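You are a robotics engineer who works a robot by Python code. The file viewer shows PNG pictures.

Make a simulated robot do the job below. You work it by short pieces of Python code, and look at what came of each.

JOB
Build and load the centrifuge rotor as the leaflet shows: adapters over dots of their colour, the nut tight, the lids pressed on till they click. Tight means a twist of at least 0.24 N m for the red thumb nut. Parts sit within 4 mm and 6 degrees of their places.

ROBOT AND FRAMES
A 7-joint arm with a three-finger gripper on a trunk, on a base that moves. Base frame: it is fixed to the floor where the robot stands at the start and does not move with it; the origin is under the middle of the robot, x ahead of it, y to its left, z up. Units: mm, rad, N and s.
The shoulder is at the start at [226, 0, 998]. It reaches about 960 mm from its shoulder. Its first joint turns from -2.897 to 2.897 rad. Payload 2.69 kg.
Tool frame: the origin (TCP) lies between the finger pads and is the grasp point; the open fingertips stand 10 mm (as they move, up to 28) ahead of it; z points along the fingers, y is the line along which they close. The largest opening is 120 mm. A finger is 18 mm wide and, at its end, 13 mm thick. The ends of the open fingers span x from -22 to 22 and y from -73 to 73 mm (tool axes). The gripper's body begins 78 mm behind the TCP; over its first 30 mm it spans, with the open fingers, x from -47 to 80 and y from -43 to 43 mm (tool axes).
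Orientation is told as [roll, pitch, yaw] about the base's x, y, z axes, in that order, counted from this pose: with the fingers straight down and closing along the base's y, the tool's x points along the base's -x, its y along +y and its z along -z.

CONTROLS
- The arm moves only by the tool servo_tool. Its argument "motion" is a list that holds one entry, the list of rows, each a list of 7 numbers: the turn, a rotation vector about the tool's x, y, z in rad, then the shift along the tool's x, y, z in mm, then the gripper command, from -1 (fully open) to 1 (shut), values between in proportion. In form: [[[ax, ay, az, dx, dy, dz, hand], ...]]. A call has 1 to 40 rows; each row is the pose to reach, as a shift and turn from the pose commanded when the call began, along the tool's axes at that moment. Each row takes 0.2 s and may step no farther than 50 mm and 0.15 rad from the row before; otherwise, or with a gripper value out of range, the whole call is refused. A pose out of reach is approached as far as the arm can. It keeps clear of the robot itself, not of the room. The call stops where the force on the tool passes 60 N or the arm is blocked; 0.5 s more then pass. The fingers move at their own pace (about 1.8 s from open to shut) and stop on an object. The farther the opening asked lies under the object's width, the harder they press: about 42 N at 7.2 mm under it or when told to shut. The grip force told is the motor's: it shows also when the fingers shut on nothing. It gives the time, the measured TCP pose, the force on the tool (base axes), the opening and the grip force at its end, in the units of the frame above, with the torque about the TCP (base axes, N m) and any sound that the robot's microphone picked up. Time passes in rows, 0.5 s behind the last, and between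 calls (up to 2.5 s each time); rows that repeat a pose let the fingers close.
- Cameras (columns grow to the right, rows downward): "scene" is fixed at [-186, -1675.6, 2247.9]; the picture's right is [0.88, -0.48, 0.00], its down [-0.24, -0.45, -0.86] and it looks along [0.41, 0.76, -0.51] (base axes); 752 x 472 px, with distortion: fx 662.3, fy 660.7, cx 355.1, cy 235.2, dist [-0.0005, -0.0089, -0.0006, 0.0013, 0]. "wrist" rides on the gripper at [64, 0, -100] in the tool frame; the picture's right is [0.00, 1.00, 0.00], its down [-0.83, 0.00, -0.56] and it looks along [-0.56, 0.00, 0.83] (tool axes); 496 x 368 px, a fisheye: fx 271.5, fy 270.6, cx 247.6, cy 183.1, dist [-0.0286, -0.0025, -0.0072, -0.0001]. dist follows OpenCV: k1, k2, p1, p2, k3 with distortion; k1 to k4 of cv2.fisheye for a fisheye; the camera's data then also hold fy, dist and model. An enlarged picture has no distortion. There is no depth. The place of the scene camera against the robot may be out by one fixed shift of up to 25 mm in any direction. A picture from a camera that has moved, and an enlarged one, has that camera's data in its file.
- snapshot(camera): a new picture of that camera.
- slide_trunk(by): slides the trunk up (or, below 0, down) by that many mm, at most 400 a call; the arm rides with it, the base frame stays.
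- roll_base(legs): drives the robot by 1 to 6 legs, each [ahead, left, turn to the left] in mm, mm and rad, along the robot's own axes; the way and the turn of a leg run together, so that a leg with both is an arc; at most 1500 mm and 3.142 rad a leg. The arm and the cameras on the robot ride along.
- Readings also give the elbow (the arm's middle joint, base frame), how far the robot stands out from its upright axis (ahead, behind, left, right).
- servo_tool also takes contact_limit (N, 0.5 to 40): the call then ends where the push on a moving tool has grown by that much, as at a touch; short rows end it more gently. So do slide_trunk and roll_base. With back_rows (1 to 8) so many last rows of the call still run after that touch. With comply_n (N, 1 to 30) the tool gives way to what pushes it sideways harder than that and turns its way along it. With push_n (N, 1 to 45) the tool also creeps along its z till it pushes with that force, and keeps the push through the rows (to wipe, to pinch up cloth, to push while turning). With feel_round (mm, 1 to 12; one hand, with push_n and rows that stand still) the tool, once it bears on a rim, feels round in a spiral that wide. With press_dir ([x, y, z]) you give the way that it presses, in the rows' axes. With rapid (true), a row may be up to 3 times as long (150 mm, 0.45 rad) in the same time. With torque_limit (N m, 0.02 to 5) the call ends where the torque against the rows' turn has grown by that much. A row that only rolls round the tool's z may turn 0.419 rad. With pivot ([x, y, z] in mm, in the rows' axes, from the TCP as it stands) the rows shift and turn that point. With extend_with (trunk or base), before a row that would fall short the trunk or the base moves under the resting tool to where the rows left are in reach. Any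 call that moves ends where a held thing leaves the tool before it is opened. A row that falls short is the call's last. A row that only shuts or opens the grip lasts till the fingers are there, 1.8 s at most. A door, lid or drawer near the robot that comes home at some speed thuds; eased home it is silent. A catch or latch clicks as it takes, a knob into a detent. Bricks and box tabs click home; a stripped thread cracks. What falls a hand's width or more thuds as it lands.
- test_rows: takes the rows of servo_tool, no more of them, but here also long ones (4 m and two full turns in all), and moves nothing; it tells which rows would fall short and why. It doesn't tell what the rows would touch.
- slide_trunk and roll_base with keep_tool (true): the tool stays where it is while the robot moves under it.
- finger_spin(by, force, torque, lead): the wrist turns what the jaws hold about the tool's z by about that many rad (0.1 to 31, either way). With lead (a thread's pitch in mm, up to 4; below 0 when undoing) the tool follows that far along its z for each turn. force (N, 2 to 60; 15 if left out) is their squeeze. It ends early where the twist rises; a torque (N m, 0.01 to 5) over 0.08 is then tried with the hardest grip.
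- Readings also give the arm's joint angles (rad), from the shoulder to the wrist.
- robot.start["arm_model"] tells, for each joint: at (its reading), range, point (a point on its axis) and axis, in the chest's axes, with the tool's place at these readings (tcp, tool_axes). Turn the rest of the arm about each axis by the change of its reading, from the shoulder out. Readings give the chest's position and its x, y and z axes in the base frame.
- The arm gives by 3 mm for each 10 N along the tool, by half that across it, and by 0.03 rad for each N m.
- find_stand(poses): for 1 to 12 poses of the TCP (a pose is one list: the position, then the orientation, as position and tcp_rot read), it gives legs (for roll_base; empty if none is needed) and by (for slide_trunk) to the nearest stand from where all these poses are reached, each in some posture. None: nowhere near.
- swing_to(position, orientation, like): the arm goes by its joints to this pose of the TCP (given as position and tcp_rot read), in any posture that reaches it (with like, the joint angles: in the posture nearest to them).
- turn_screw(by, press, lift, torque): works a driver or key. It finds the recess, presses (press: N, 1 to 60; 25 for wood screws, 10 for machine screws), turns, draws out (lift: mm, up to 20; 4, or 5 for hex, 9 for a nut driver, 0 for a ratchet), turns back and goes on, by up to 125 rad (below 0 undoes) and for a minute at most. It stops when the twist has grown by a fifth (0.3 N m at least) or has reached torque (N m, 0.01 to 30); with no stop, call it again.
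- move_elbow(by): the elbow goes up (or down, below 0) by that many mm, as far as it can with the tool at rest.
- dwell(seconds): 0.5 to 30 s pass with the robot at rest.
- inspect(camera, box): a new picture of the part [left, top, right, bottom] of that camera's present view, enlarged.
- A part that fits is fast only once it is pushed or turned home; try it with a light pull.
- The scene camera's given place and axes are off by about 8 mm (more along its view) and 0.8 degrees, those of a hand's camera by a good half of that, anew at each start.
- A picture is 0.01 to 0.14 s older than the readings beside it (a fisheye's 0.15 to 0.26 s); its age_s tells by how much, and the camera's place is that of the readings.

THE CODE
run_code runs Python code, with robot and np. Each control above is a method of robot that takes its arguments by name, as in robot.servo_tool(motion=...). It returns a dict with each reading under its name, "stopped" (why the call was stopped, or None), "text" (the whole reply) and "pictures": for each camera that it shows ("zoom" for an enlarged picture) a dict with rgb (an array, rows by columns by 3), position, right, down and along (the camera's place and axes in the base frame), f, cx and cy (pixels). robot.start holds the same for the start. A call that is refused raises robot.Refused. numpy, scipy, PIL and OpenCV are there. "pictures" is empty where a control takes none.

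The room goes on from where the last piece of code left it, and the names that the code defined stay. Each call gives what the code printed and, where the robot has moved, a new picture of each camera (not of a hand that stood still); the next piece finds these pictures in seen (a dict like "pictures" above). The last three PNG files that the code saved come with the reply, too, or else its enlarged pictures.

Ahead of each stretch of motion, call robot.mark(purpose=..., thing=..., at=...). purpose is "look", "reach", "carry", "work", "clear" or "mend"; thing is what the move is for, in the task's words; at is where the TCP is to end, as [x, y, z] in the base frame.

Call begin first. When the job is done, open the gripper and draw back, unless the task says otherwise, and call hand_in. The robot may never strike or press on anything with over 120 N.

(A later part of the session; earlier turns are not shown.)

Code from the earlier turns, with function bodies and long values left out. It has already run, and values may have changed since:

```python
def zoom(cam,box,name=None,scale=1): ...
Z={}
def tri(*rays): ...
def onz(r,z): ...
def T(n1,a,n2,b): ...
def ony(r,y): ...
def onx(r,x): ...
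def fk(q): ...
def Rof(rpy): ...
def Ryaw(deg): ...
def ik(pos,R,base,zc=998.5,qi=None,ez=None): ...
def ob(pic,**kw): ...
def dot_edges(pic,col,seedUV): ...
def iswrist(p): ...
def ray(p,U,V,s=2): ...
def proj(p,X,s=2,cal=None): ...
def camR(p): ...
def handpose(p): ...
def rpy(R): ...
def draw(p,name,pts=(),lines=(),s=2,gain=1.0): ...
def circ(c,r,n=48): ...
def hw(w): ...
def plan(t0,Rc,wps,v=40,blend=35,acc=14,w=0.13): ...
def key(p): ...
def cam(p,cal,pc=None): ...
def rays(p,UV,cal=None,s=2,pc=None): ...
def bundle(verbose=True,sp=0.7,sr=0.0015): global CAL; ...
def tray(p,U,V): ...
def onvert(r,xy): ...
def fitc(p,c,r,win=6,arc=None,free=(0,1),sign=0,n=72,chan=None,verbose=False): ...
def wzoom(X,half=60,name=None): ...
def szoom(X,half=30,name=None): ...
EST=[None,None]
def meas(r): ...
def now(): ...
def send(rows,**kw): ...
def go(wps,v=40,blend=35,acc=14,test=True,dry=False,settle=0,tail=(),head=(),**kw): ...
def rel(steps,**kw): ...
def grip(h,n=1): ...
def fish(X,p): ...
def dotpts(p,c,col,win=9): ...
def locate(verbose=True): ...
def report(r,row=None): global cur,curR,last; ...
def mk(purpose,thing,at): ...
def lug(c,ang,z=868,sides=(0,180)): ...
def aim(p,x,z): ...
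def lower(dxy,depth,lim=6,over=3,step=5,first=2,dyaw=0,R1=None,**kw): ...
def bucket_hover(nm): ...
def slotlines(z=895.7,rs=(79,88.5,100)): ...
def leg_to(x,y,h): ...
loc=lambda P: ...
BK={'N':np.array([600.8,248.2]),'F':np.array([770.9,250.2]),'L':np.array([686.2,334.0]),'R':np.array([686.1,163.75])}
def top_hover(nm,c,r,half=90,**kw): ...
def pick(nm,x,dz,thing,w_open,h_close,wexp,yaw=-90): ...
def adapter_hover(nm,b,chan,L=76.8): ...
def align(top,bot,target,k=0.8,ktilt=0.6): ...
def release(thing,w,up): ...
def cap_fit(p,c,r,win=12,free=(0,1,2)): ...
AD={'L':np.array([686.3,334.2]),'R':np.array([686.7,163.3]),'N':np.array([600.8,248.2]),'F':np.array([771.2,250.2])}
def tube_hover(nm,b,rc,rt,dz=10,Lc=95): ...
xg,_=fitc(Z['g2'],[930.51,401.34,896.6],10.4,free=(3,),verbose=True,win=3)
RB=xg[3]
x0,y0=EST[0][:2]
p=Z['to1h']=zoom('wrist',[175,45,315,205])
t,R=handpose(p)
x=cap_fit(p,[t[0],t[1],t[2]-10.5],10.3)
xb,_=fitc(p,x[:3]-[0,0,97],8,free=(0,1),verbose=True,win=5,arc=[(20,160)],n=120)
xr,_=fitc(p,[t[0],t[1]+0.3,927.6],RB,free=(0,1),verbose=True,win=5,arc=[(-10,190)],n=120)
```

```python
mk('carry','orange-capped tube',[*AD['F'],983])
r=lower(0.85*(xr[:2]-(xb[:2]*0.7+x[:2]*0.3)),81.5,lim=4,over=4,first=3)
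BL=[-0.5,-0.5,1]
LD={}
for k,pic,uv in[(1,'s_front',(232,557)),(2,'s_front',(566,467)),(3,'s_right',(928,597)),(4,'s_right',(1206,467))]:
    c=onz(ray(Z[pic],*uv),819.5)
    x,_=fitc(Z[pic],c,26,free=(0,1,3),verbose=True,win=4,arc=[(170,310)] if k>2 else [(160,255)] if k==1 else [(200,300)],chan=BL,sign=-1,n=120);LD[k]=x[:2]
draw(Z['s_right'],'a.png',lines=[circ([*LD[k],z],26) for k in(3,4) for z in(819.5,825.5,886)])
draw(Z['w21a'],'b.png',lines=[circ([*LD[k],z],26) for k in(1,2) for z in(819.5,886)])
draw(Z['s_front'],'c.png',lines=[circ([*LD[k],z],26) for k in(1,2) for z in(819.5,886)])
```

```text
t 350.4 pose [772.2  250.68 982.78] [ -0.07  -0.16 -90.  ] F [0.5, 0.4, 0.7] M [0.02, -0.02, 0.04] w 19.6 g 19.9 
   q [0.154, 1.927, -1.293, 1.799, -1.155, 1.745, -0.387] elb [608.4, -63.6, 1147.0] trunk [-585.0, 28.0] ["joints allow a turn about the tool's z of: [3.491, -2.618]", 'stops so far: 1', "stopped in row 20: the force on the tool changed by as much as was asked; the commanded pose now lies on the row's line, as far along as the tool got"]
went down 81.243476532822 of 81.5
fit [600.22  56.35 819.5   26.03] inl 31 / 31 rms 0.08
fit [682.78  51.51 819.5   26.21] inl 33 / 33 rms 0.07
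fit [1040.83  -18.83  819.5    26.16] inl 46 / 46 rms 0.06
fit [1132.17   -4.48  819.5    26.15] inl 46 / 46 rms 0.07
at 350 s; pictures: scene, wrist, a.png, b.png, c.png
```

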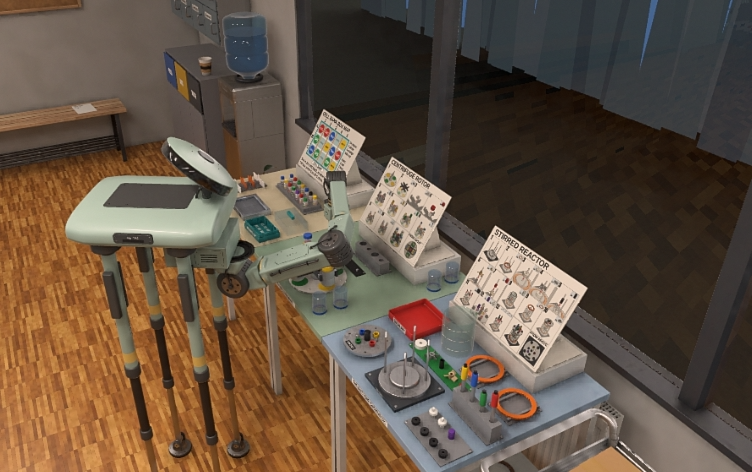

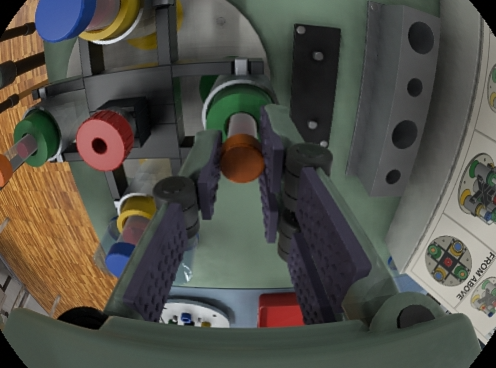

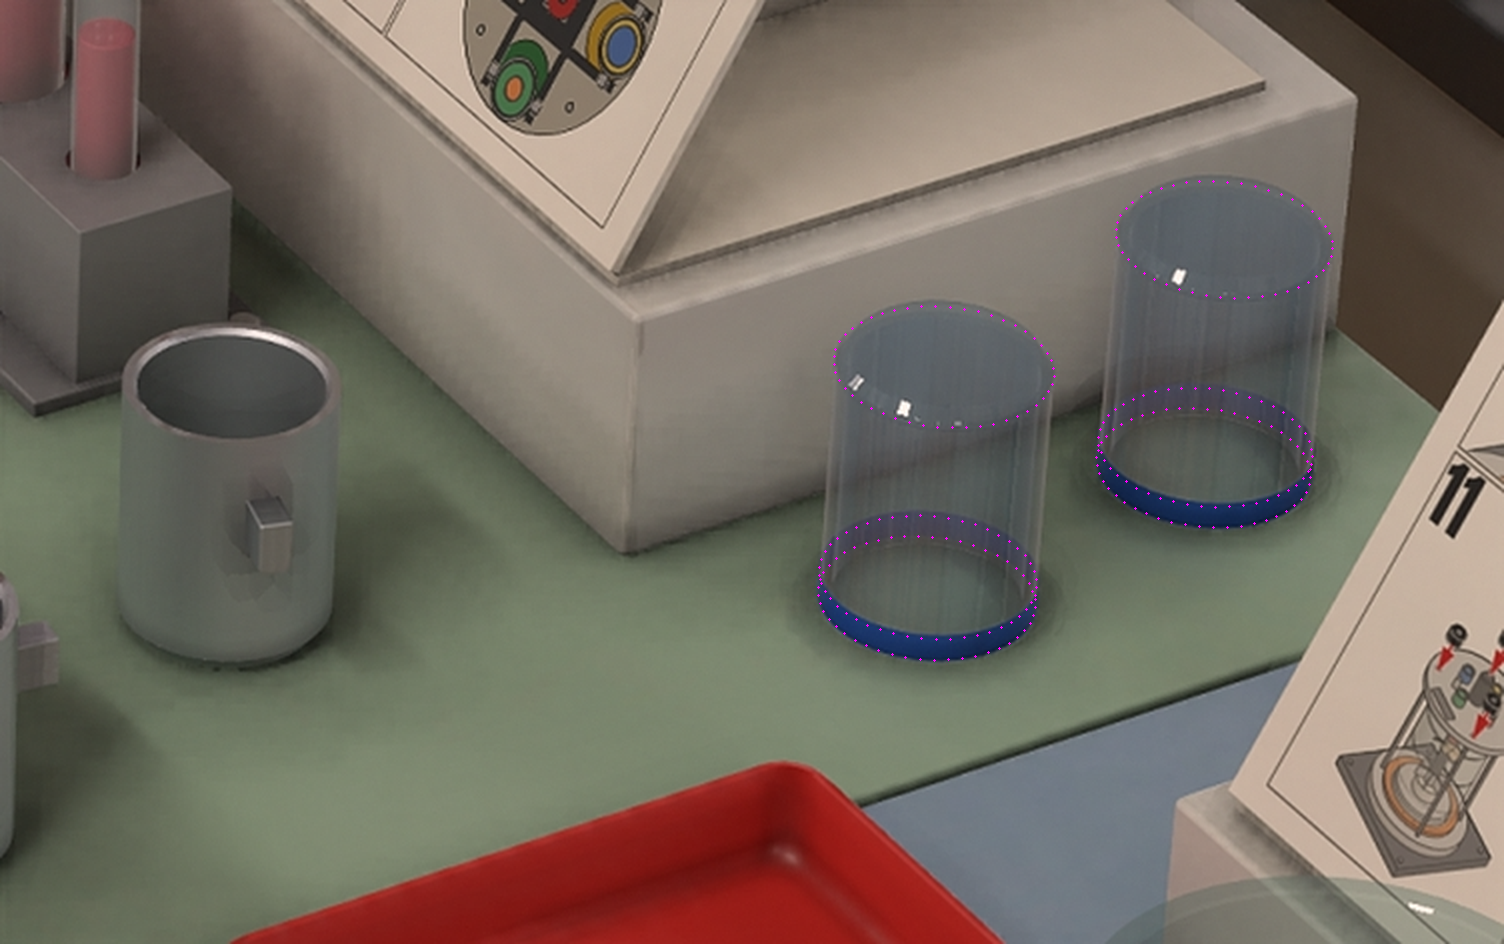

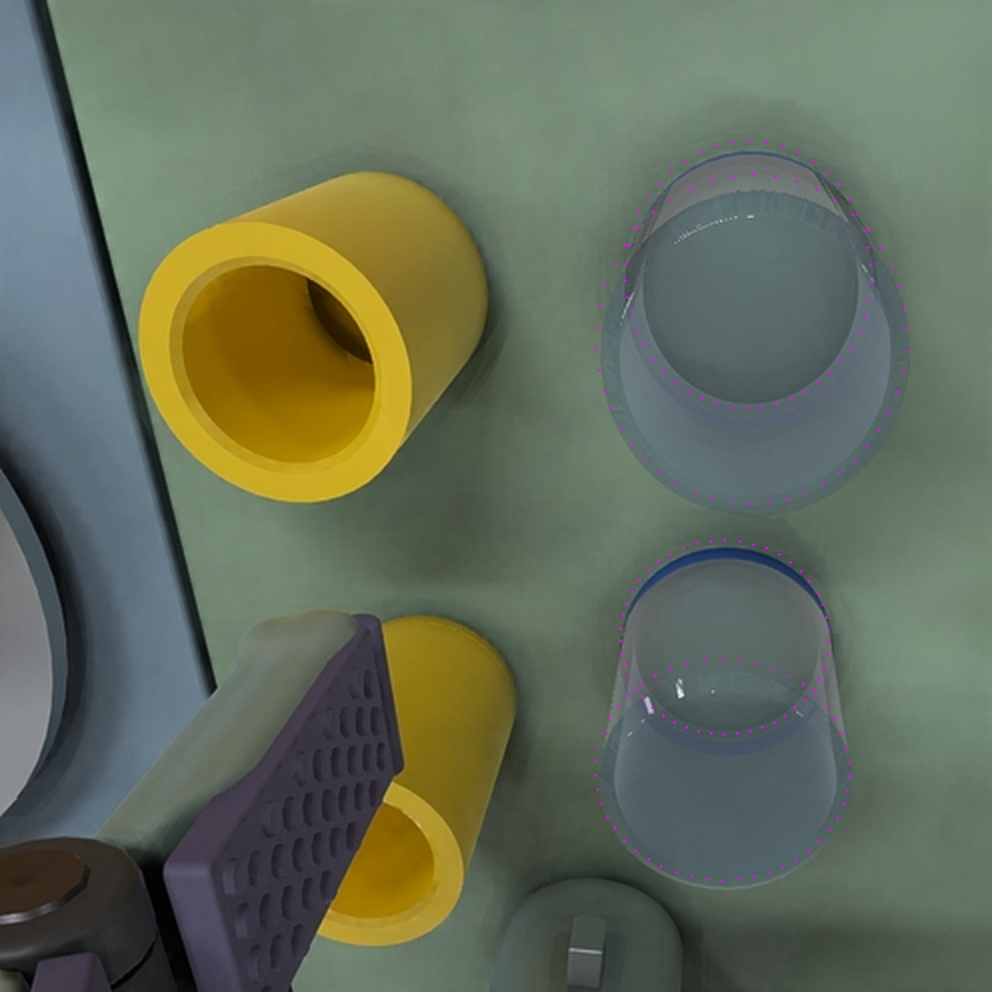

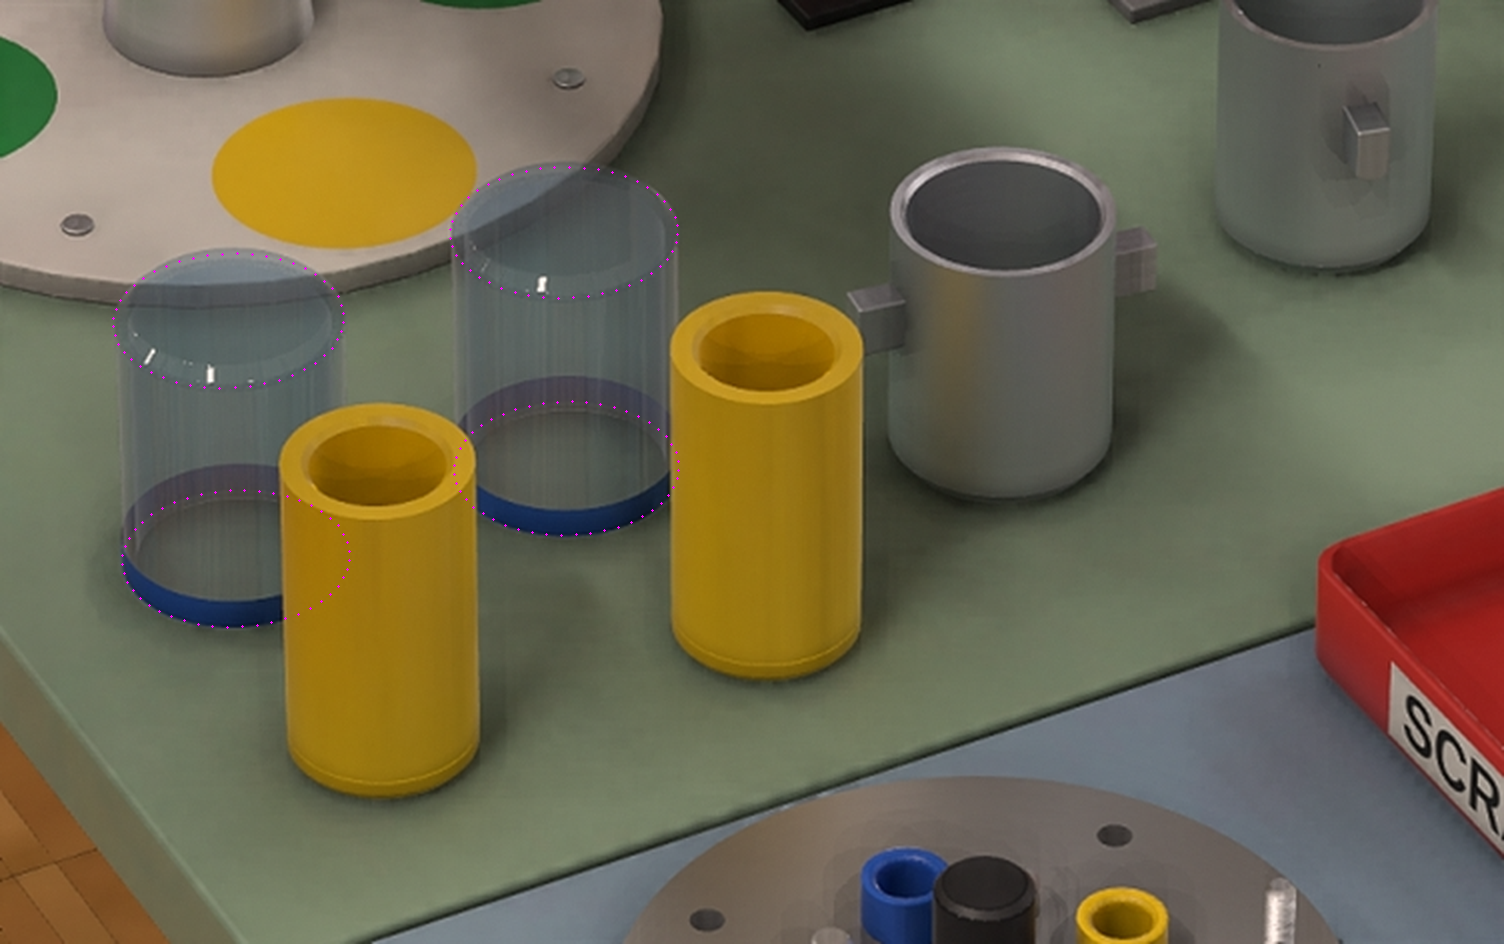

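```python
x0,y0=release('orange-capped tube',34,1020)
mk('reach','lid',[683.3,51.5,890])
go([((x0,y0,1028),None,hw(50)),((725,105,1020),None,hw(64)),((683.3,51.5,975),Ryaw(-90),None),((683.3,51.5,930),None,None)],v=40,blend=28,settle=2)
def lid_hover(nm,c,yaw=-90):
    p=Z[nm]=wzoom([c[0],c[1],865],95);a0=yaw+180
    xb,_=fitc(p,[c[0],c[1],819.5],26.15,free=(0,1),win=9,arc=[(a0-55,a0+55)],chan=BL,sign=-1,n=120)
    xb,_=fitc(p,xb[:3],26.15,free=(0,1),verbose=True,win=3,arc=[(a0-55,a0+55)],chan=BL,sign=-1,n=120)
    xt,_=fitc(p,[xb[0],xb[1],886.5],26,free=(0,1),verbose=True,win=4,arc=[(yaw-100,yaw+100)],n=120)
    draw(p,'a.png',lines=[circ(xb[:3],xb[3]),circ(xt[:3],xt[3])]);print('hand',handpose(p)[0]);return xb,xt
xb,xt=lid_hover('l2',[683.3,51.5])
```

```text
meas-pred [ 0. -0.  0.] [-0.  0.  0.]
t 351.2 pose [772.2  250.68 982.78] [ -0.07  -0.16 -90.  ] F [-1.1, 0.1, -0.5] M [0.0, -0.02, -0.01] w 33.5 g 0.1 
   q [0.154, 1.927, -1.293, 1.799, -1.155, 1.745, -0.387] elb [608.4, -63.6, 1147.0] trunk [-585.0, 28.0] ['mean force: [-0.08, 0.03, 0.34]', "joints allow a turn about the tool's z of: [3.491, -2.618]", 'stops so far: 1']
   meas-pred [-1.41  0.38  0.02] [ 0.08  0.07 -0.1 ]
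t 354.1 pose [682.17  51.81 930.01] [ -0.06   0.06 -90.08] F [0.0, -0.2, 0.3] M [-0.01, 0.0, -0.01] w 63.5 g 0.1 
   q [0.82, 1.815, -1.229, 2.197, -1.169, 1.693, -0.674] elb [434.8, -204.5, 1105.4] trunk [-585.0, 28.0] ['mean force: [0.79, 0.24, -0.45]', "joints allow a turn about the tool's z of: [3.84, -2.443]", 'stops so far: 1']
fit [683.62  51.83 819.5   26.15] inl 36 / 36 rms 0.12
fit [683.69  51.45 886.5   26.  ] inl 66 / 66 rms 0.05
hand [682.89  52.36 930.13]
at 354 s; pictures: scene, wrist, a.png
```

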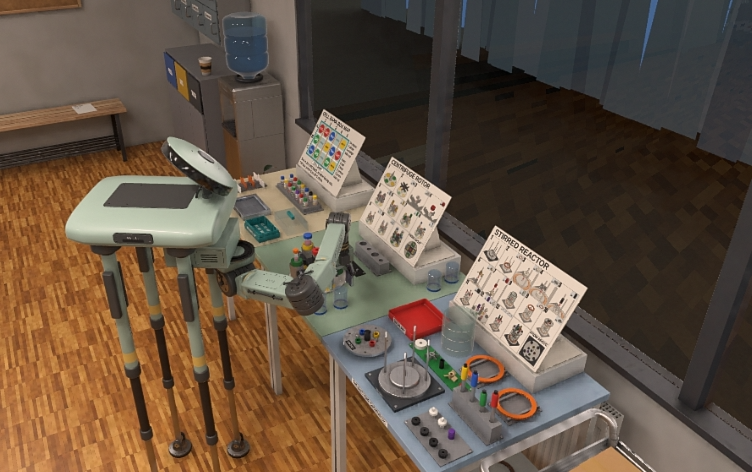

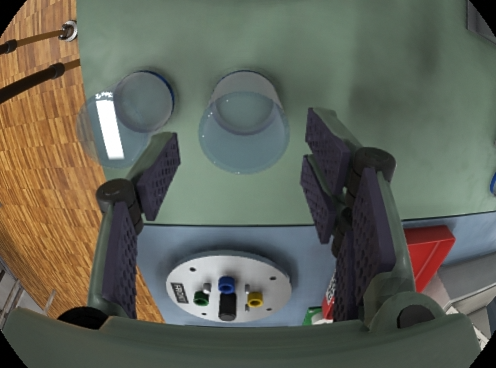

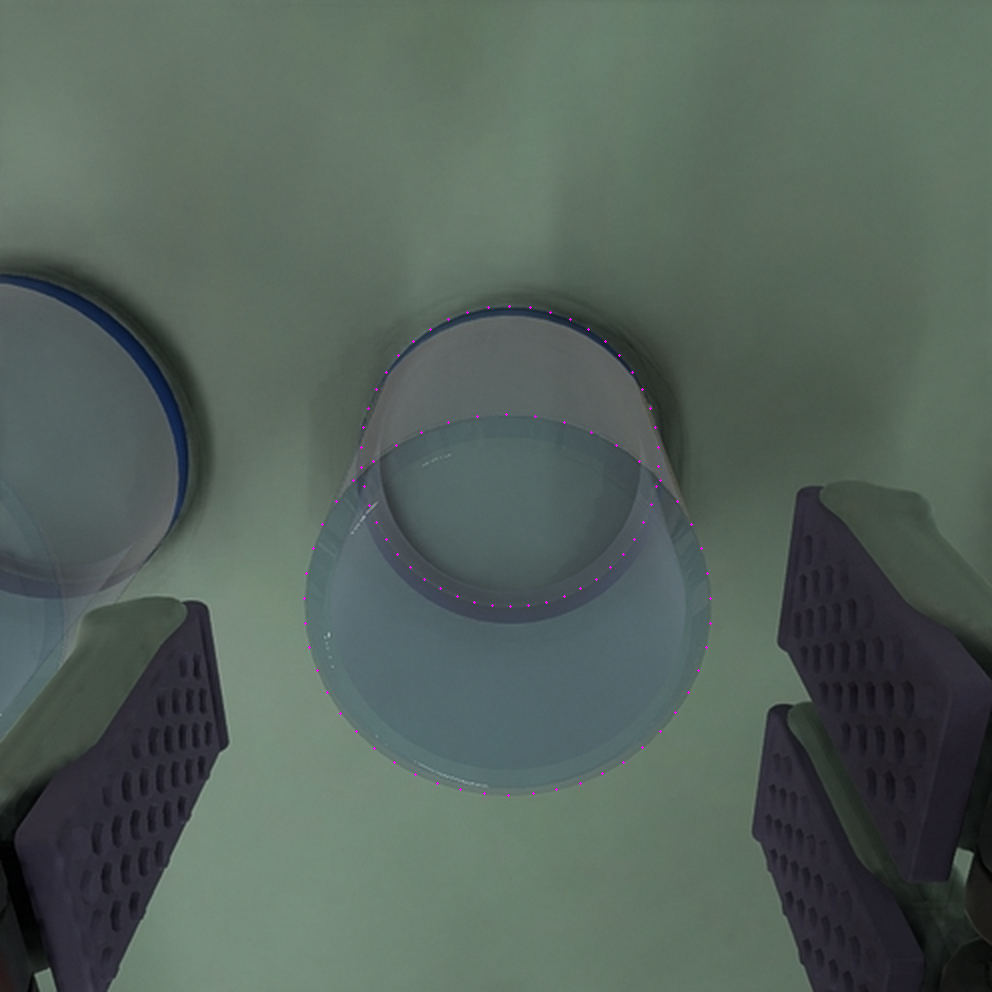

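```python
pick('l2',xt,4.5,'lid',61,1,51)
ZL=EST[0][2]-819.5;print('lid foot below TCP',ZL)
mk('carry','lid',[*BK['R'],983])
x0,y0=EST[0][:2]
go([((x0,y0,1052),None,None),((*BK['R'],1064),Ryaw(-90),None),((*BK['R'],1047),None,None)],v=40,blend=30,settle=2)
def lid_meas(nm,b,box=(160,20,330,190),zfoot=None):
    p=Z[nm]=zoom('wrist',box);pt=Z[nm+'t']=zoom('wrist',[170,100,320,250]);t,R=handpose(p);yaw=rpy(R)[2];a0=yaw+180
    xt,_=fitc(pt,[t[0],t[1],t[2]-(ZL-67)],26,free=(0,1),win=8,n=120)
    xt,_=fitc(pt,xt[:3],26,free=(0,1,2),verbose=True,win=3,n=120)
    xb,_=fitc(p,[xt[0],xt[1],xt[2]-67],26.15,free=(0,1),verbose=True,win=4,arc=[(a0-55,a0+55)],chan=BL,sign=-1,n=120)
    xr,_=fitc(p,[t[0],t[1],911.2],26,free=(0,1),win=7,arc=[(a0-70,a0+70)],n=120)
    xr,_=fitc(p,xr[:3],26,free=(0,1),verbose=True,win=2.5,arc=[(a0-70,a0+70)],n=120)
    draw(p,'a.png',lines=[circ(xb[:3],xb[3]),circ(xr[:3],xr[3])],gain=1.2);draw(pt,'b.png',lines=[circ(xt[:3],xt[3])],gain=1.2);print('hand',t,rpy(R))
    return xt,xb,xr
xt,xb,xr=lid_meas('l2h','R')
```

```text
grip at [682.82  51.08 890.88]
   meas-pred [0.22 0.86 0.12] [-0.18 -0.13 -0.22]
t 356.5 pose [682.99  51.76 890.98] [  0.11  -0.14 -90.18] F [-0.2, -0.6, 0.4] M [-0.05, 0.05, -0.01] w 50.8 g 40.5 
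   q [0.822, 1.773, -1.314, 2.243, -1.255, 1.641, -0.66] elb [434.3, -206.2, 1089.4] trunk [-585.0, 28.0] ['mean force: [0.27, -0.02, 0.21]', "joints allow a turn about the tool's z of: [3.84, -2.443]", 'stops so far: 1']
lid foot below TCP 71.48069567273876
   meas-pred [-1.08 -0.03  0.15] [ 0.35  0.12 -0.13]
t 359.0 pose [ 685.24  163.72 1047.12] [ -0.1    0.28 -90.1 ] F [0.4, -0.8, -0.6] M [0.01, 0.01, 0.0] w 50.8 g 40.5 
   q [0.536, 2.03, -1.054, 2.002, -0.922, 1.787, -0.454] elb [504.9, -137.9, 1185.4] trunk [-585.0, 28.0] ['mean force: [0.32, 0.34, -0.93]', "joints allow a turn about the tool's z of: [3.491, -2.618]", 'stops so far: 1']
fit [ 685.98  162.9  1042.18   26.  ] inl 81 / 120 rms 0.12
fit [685.63 163.24 975.18  26.15] inl 31 / 36 rms 0.06
fit [685.3  162.05 911.2   26.  ] inl 26 / 46 rms 0.18
hand [ 685.84  163.23 1046.7 ] [ -0.18   0.36 -90.13]
at 359 s; pictures: scene, wrist, a.png, b.png
```

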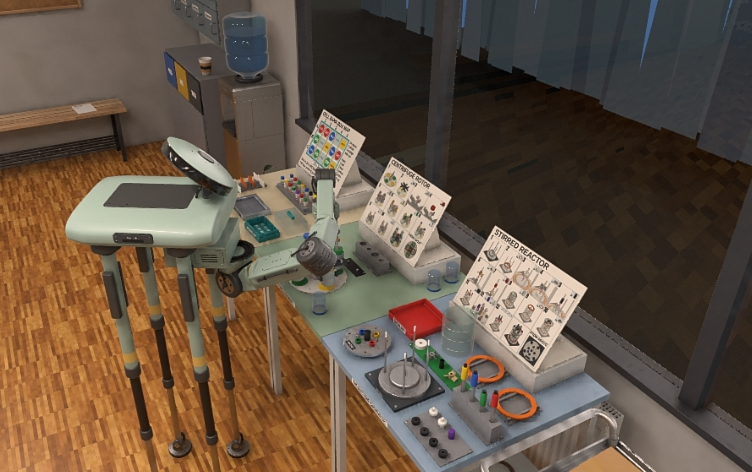

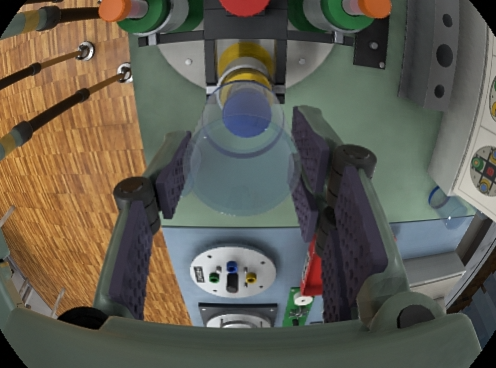

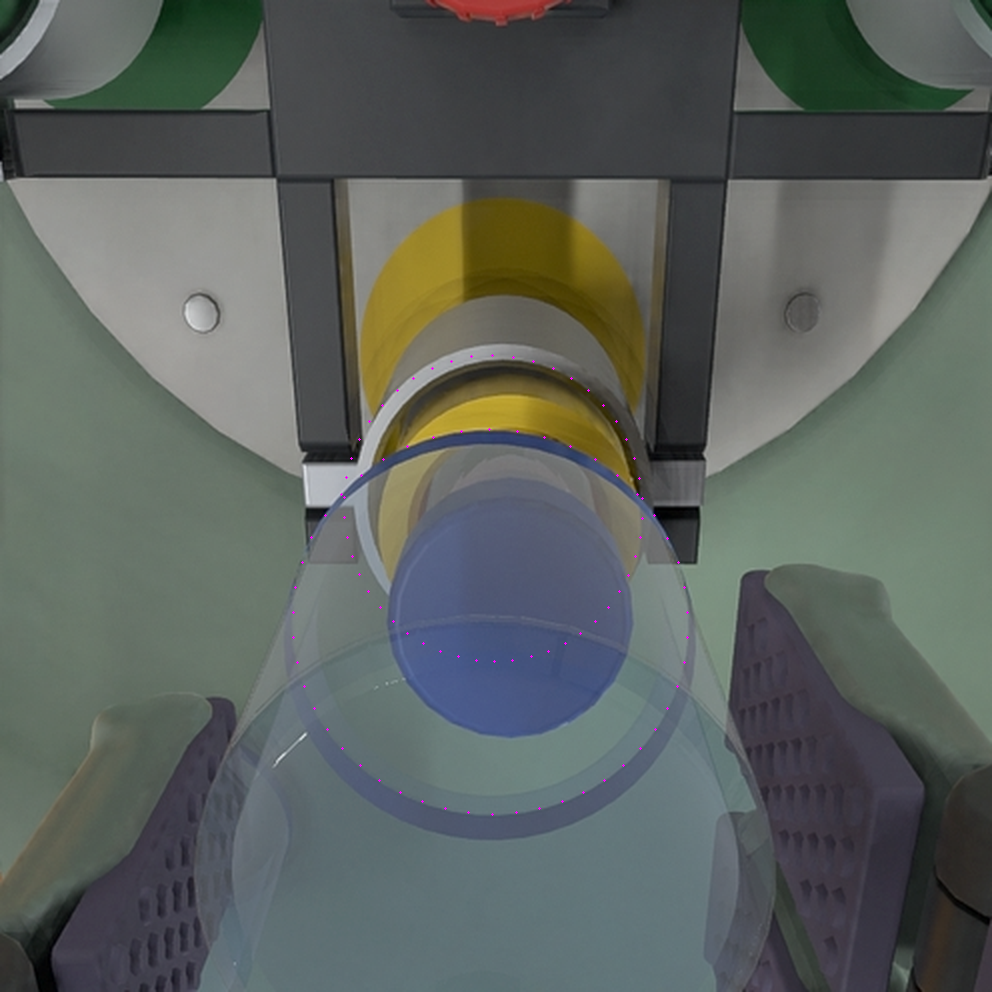

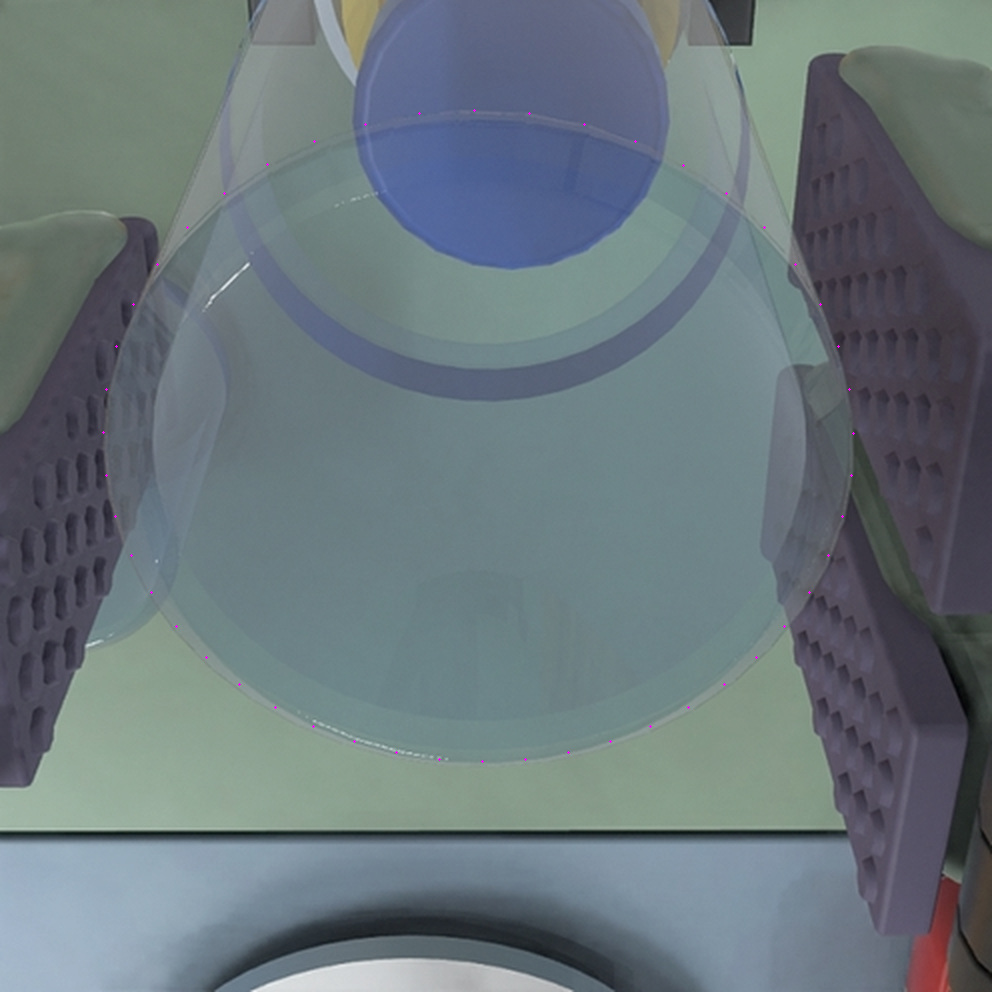

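```python
def lid_meas(nm,b,box=(160,20,330,190),rim0=None,loc=True):
    if loc: t,R=locate();EST[:]=t,R
    p=Z[nm]=zoom('wrist',box);pt=Z[nm+'t']=zoom('wrist',[170,100,320,250])
    if not loc: t,R=now()
    yaw=rpy(R)[2];a0=yaw+180
    xt,_=fitc(pt,[t[0],t[1],t[2]-(ZL-67)],26,free=(0,1),win=8,n=120)
    xt,_=fitc(pt,xt[:3],26,free=(0,1,2),verbose=True,win=3,n=120)
    xb,_=fitc(p,[xt[0],xt[1],xt[2]-67],26.15,free=(0,1),verbose=True,win=4,arc=[(a0-55,a0+55)],chan=BL,sign=-1,n=120)
    c=BK[b] if rim0 is None else rim0
    xr,_=fitc(p,[c[0],c[1],911.2],26,free=(0,1),verbose=True,win=3,arc=[(a0-70,a0+70)],n=120,sign=-1)
    draw(p,'a.png',lines=[circ(xb[:3],xb[3]),circ(xr[:3],xr[3])],gain=1.2);print('hand',t,rpy(R))
    return xt,xb,xr
xt,xb,xr=lid_meas('l2h','R')
```

```text
locate [('dN', 13), ('dF', 12), ('dR', 42)] [-0.72 -0.48  0.78] [-0.42  1.08 -0.46] rms 0.32
fit [ 685.1   161.84 1042.88   26.  ] inl 101 / 120 rms 0.11
fit [684.7  162.67 975.88  26.15] inl 31 / 36 rms 0.06
fit [685.99 163.12 911.2   26.  ] inl 31 / 46 rms 0.05
hand [ 684.99  162.71 1047.5 ] [ -0.24   0.34 -90.16]
at 359 s; pictures: a.png
```

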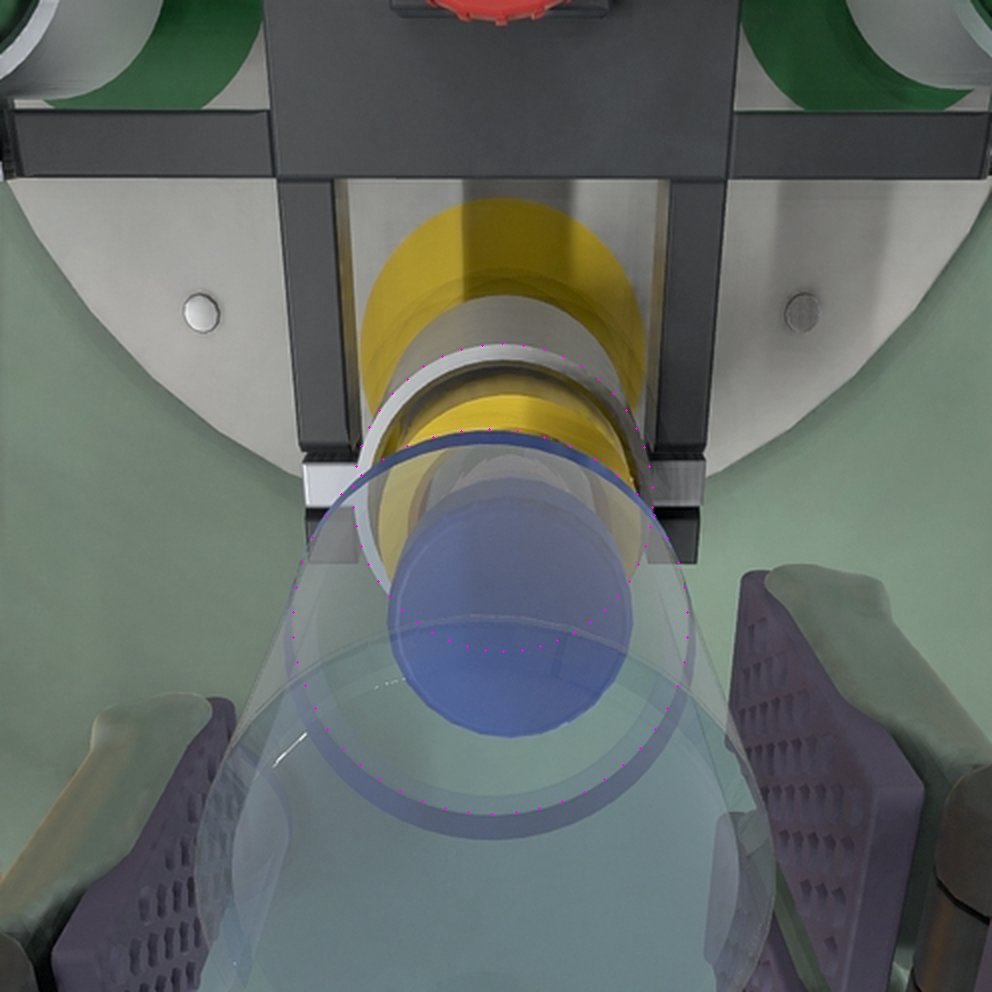

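```python
import inspect as _i
xt,xb,xr=lid_meas('l2h2','R')
print(xt,xb,xr)
s=robot.snapshot(camera='scene')
from PIL import Image
Image.fromarray(s['pictures']['scene']['rgb']).save('s.png')
w=robot.snapshot(camera='wrist')
Image.fromarray(w['pictures']['wrist']['rgb']).save('w.png')
```

```text
locate [('dN', 12), ('dF', 12), ('dR', 42)] [-0.7  -0.46  0.86] [-0.52  1.14 -0.53] rms 0.08
fit [ 685.09  161.86 1043.     26.  ] inl 98 / 120 rms 0.11
fit [684.69 162.68 976.    26.15] inl 31 / 36 rms 0.06
fit [686.01 163.11 911.2   26.  ] inl 32 / 46 rms 0.05
hand [ 684.99  162.72 1047.59] [ -0.25   0.33 -90.16]
[ 685.09  161.86 1043.     26.  ] [684.69 162.68 976.    26.15] [686.01 163.11 911.2   26.  ]
at 359 s; pictures: a.png, s.png, w.png
```

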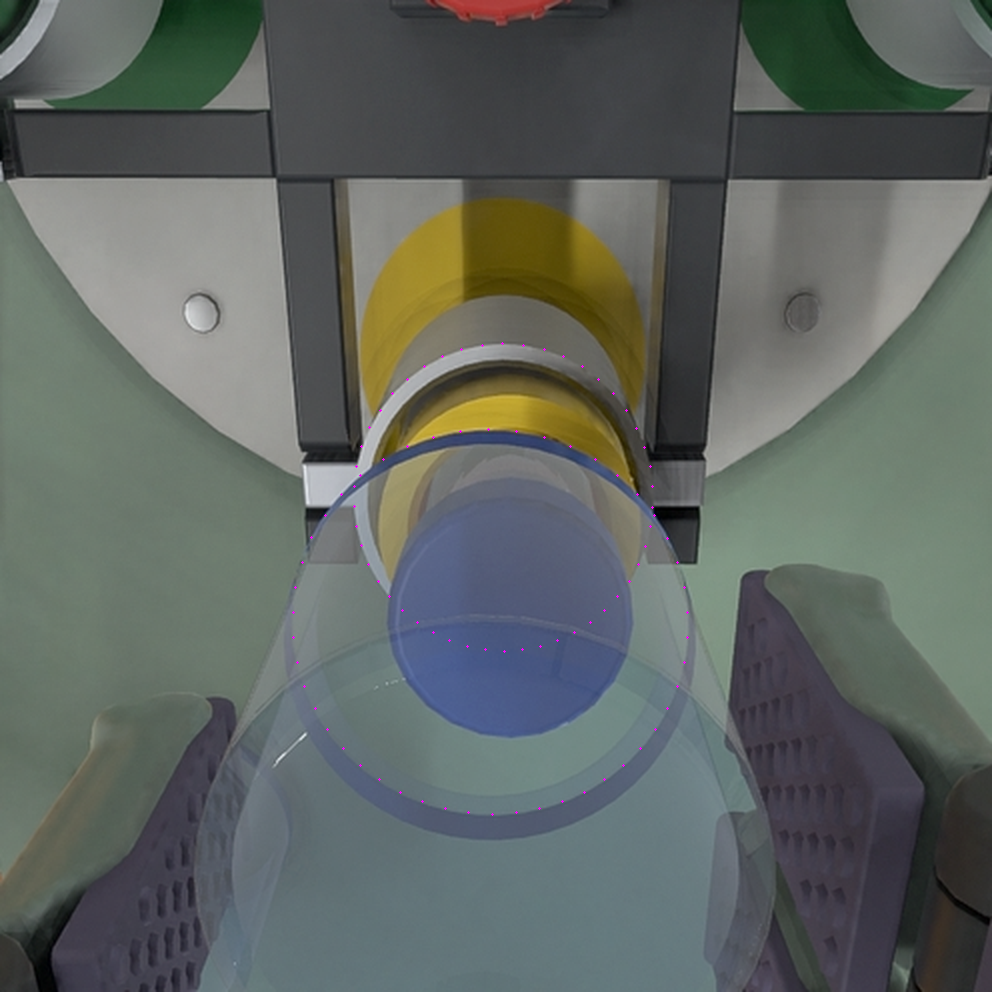

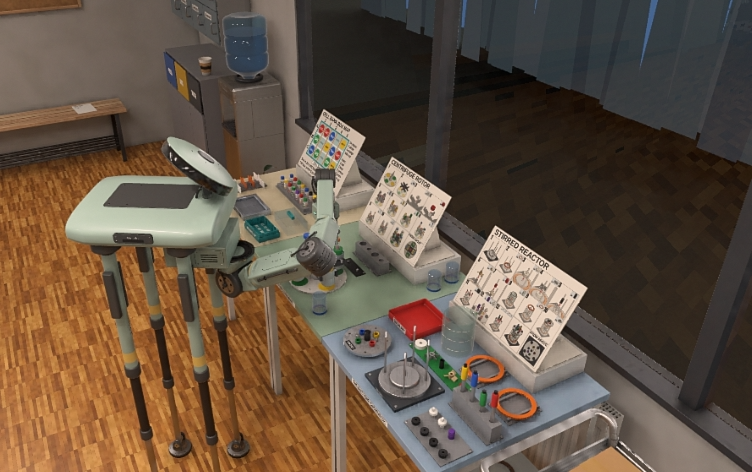

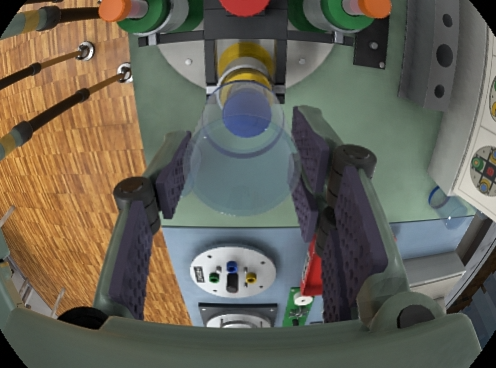

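```python
d,R1=align(xt,xb,xr)
mk('carry','lid',[686,163.2,982.7])
r=lower(d,64.8,lim=5,over=4,R1=R1)
print(r['text'])
```

```text
tilt deg 0.78 shift [0.8  0.87]
t 362.8 pose [686.42 165.54 983.91] [  0.06  -0.32 -90.14] F [0.2, 0.0, -0.6] M [0.04, 0.01, -0.01] w 50.8 g 40.1 
   q [0.538, 1.967, -1.161, 2.121, -1.023, 1.688, -0.419] elb [512.2, -146.1, 1158.2] trunk [-586.0, 28.0] ["joints allow a turn about the tool's z of: [3.491, -2.618]", 'heard: snap', 'stops so far: 1', "stopped in row 17: the force on the tool changed by as much as was asked; the commanded pose now lies on the row's line, as far along as the tool got"]
went down 63.677230700001246 of 64.8
t: 362.8
position: [686.0, 165.9, 984.5]
tcp_rot: [0.001, -0.006, -1.573]
force: [0.2, 0.0, -0.6]
torque: [0.04, 0.01, -0.01]
width: 50.8
grip_force: 40.1
joint angles: [0.538, 1.967, -1.161, 2.121, -1.023, 1.688, -0.419]
elbow: [512.2, -146.1, 1158.2]
joints allow a turn about the tool's z of: [3.491, -2.618]
trunk travel left (down, up): [-586.0, 28.0]
robot x, y, heading: [139.8, 247.3, -0.551]
stands out: [597.0, 306.0, 306.0, 306.0]
chest position: [247.0, 179.3, 1008.8]
chest axes: [[0.853, -0.522, 0.0], [0.522, 0.853, 0.0], [0.0, 0.0, 1.0]]
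heard: snap
stops so far: 1
stopped in row 17: the force on the tool changed by as much as was asked; the commanded pose now lies on the row's line, as far along as the tool got
at 363 s; pictures: scene, wrist
```

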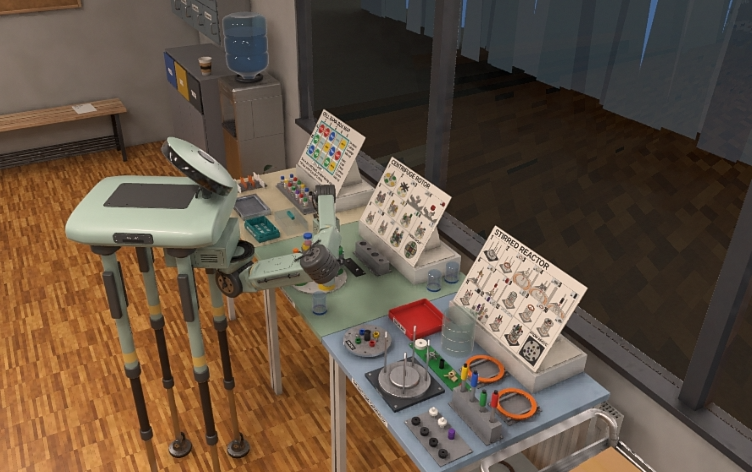

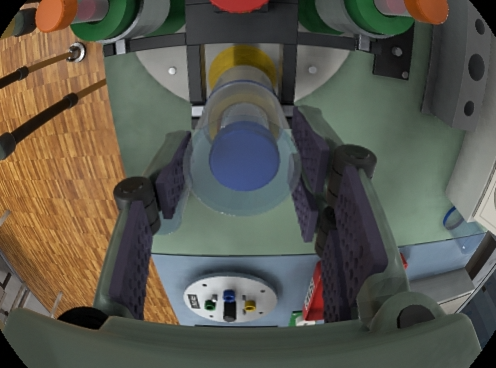

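```python
t,R=locate()
p=Z['l2s']=zoom('wrist',(160,20,330,190))
print(t,rpy(R))
draw(p,'a.png',lines=[circ([686.0,163.1,911.2],26)],gain=1.2)
szoom([686,163,940],70,'b.png')
```

```text
locate [('dN', 7), ('dF', 9), ('dR', 46)] [-0.05 -0.88  0.57] [-0.79  0.17 -0.88] rms 0.08
[686.71 164.23 983.95] [  0.05  -0.34 -90.2 ]
at 363 s; pictures: a.png, b.png
```

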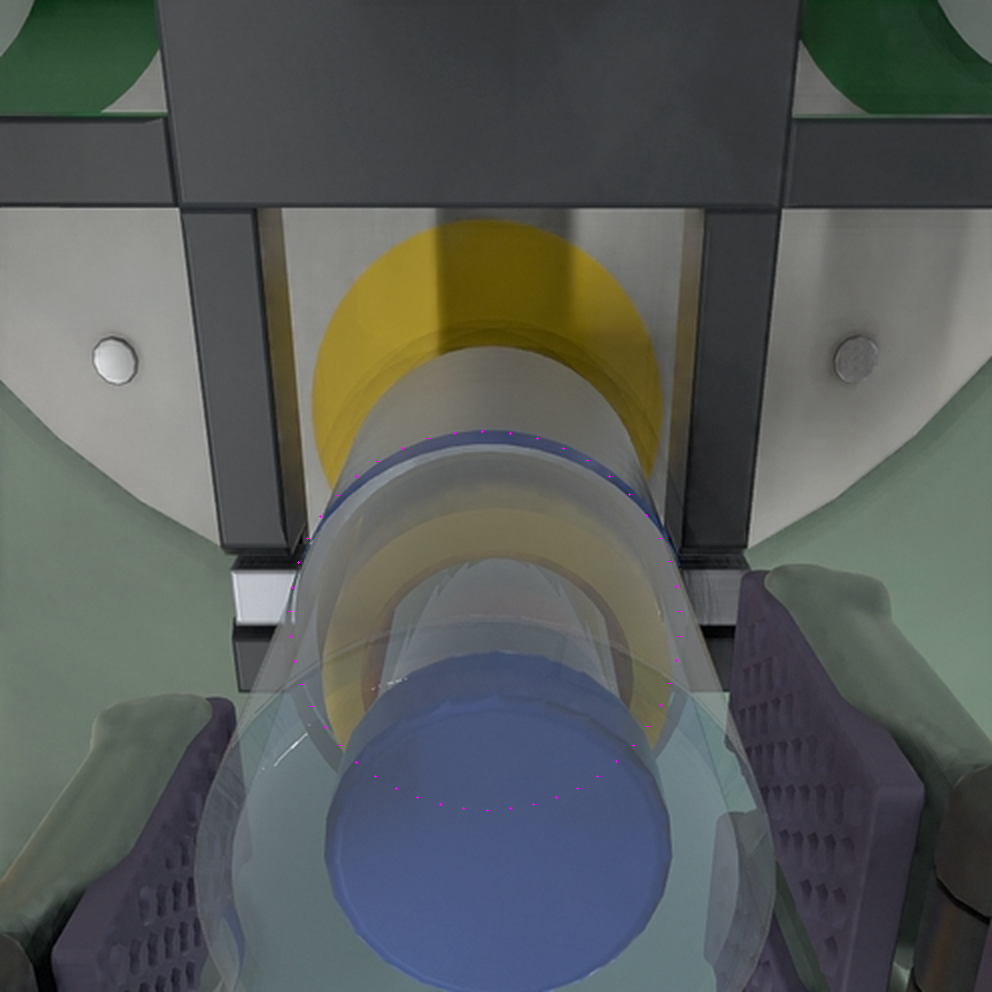

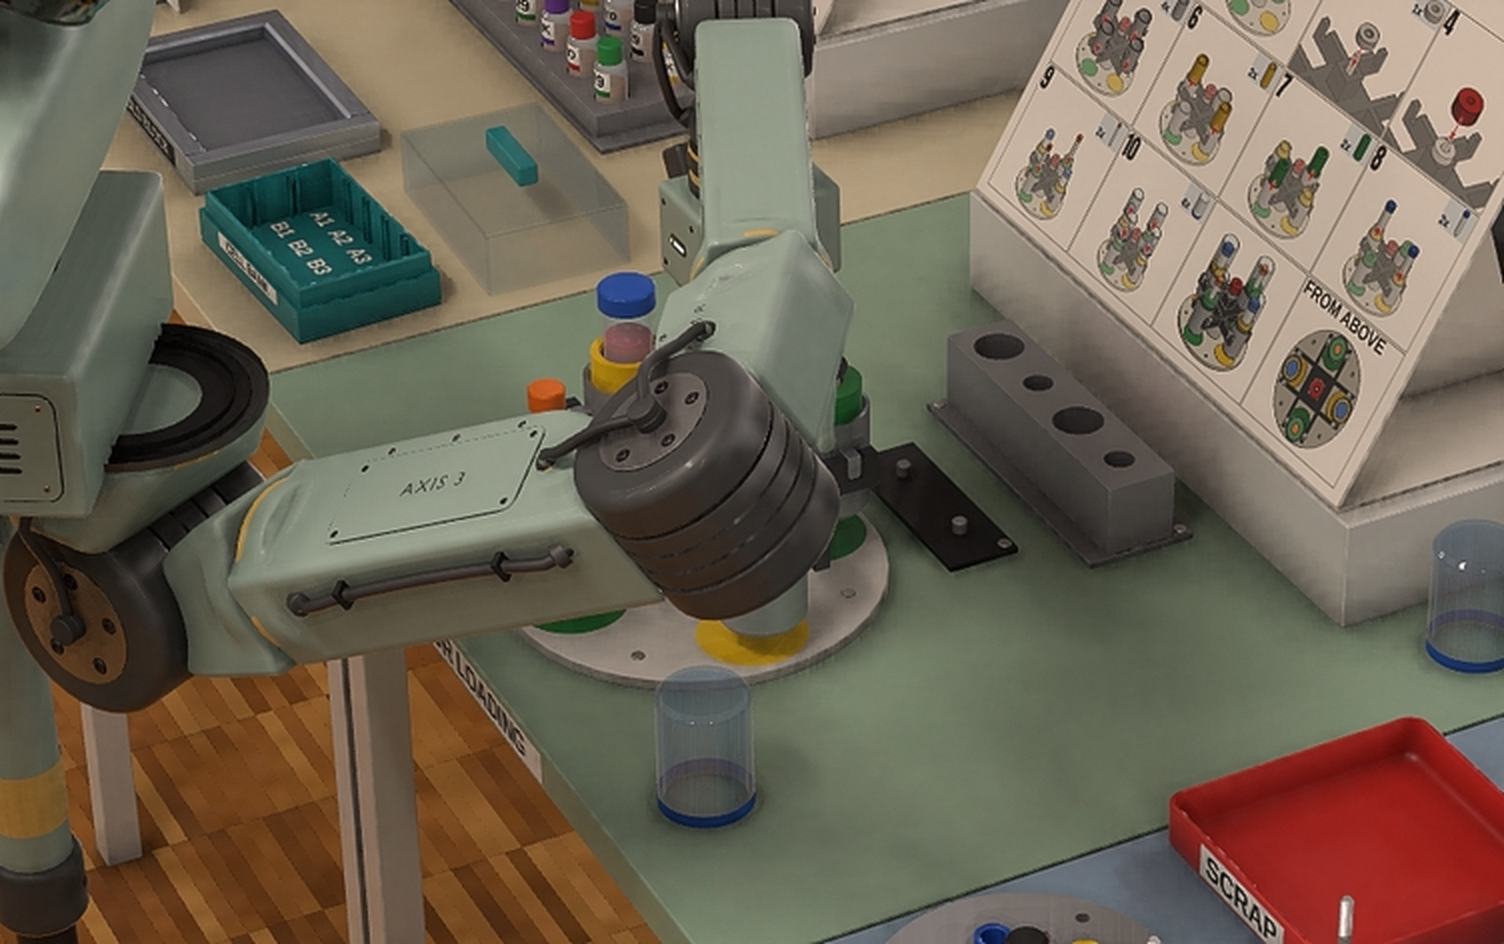

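```python
mk('work','lid',[686.5,164.3,981])
z0=EST[0][2]
r=rel([((0,0,-z),None) for z in (1,2,3,4,5,6,7)],contact_limit=15)
print(r['text'])
```

```text
t 364.9 pose [687.95 164.09 983.28] [  0.08  -0.23 -90.1 ] F [-1.3, 0.9, -0.3] M [0.13, 0.01, -0.01] w 50.8 g 40.5 
   q [0.538, 1.965, -1.161, 2.117, -1.023, 1.688, -0.422] elb [512.7, -148.1, 1160.8] trunk [-586.0, 28.0] ["joints allow a turn about the tool's z of: [3.491, -2.618]", 'stops so far: 1', "stopped in row 7: the force on the tool changed by as much as was asked; the commanded pose now lies on the row's line, as far along as the tool got"]
t: 364.9
position: [687.1, 163.8, 982.5]
tcp_rot: [0.001, -0.004, -1.573]
force: [-1.3, 0.9, -0.3]
torque: [0.13, 0.01, -0.01]
width: 50.8
grip_force: 40.5
joint angles: [0.538, 1.965, -1.161, 2.117, -1.023, 1.688, -0.422]
elbow: [512.7, -148.1, 1160.8]
joints allow a turn about the tool's z of: [3.491, -2.618]
trunk travel left (down, up): [-586.0, 28.0]
robot x, y, heading: [139.8, 247.3, -0.551]
stands out: [598.0, 306.0, 306.0, 306.0]
chest position: [246.9, 179.4, 1008.7]
chest axes: [[0.853, -0.5219, 0.0001], [0.5219, 0.853, -0.0001], [-0.0001, 0.0001, 1.0]]
stops so far: 1
stopped in row 7: the force on the tool changed by as much as was asked; the commanded pose now lies on the row's line, as far along as the tool got
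at 365 s; pictures: scene, wrist
```

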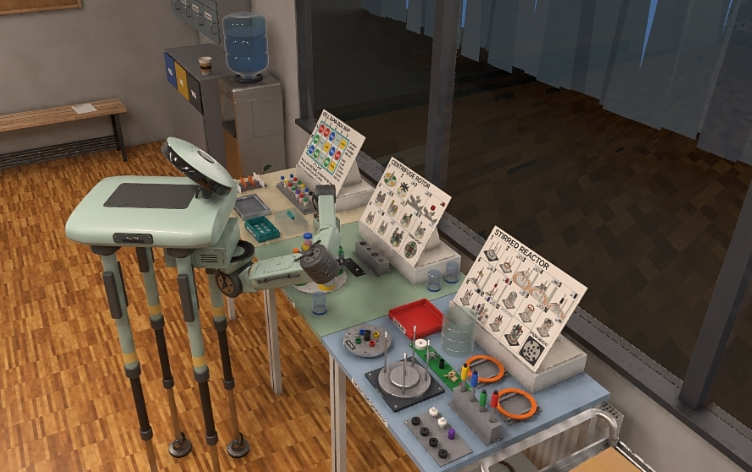

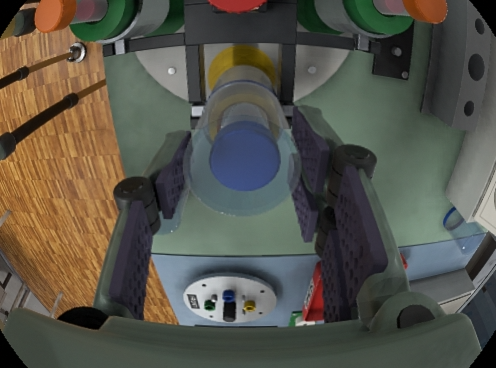

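```python
t,R=locate();print(t)
p0=zoom('wrist',(160,20,330,190));Image.fromarray(p0['rgb']).save('a.png')
mk('work','lid',[687,164,987.3])
r=rel([((0,0,z),None) for z in (1.5,3,4,4,4)],contact_limit=5)
t,R=locate();print(t)
p1=zoom('wrist',(160,20,330,190));Image.fromarray(p1['rgb']).save('b.png')
```

```text
locate [('dN', 7), ('dF', 10), ('dR', 46)] [-1.32 -0.37 -0.27] [ 0.04  1.05 -1.45] rms 0.1
[687.28 164.02 983.79]
   meas-pred [ 0.18  0.56 -1.89] [ 0.03  0.07 -0.04]
t 366.0 pose [688.04 164.37 986.34] [  0.04  -0.22 -90.12] F [-0.2, 2.6, -3.3] M [0.16, 0.03, -0.02] w 50.8 g 40.6 
   q [0.538, 1.967, -1.157, 2.114, -1.019, 1.693, -0.422] elb [513.0, -147.9, 1163.3] trunk [-586.0, 28.0] ['mean force: [-0.23, 1.52, -2.82]', "joints allow a turn about the tool's z of: [3.491, -2.618]", 'stops so far: 1']
locate [('dN', 6), ('dF', 10), ('dR', 47)] [-1.74 -0.52  0.25] [-0.24  1.17 -1.19] rms 0.08
[687.12 163.85 985.86]
at 366 s; pictures: scene, wrist, a.png, b.png
```

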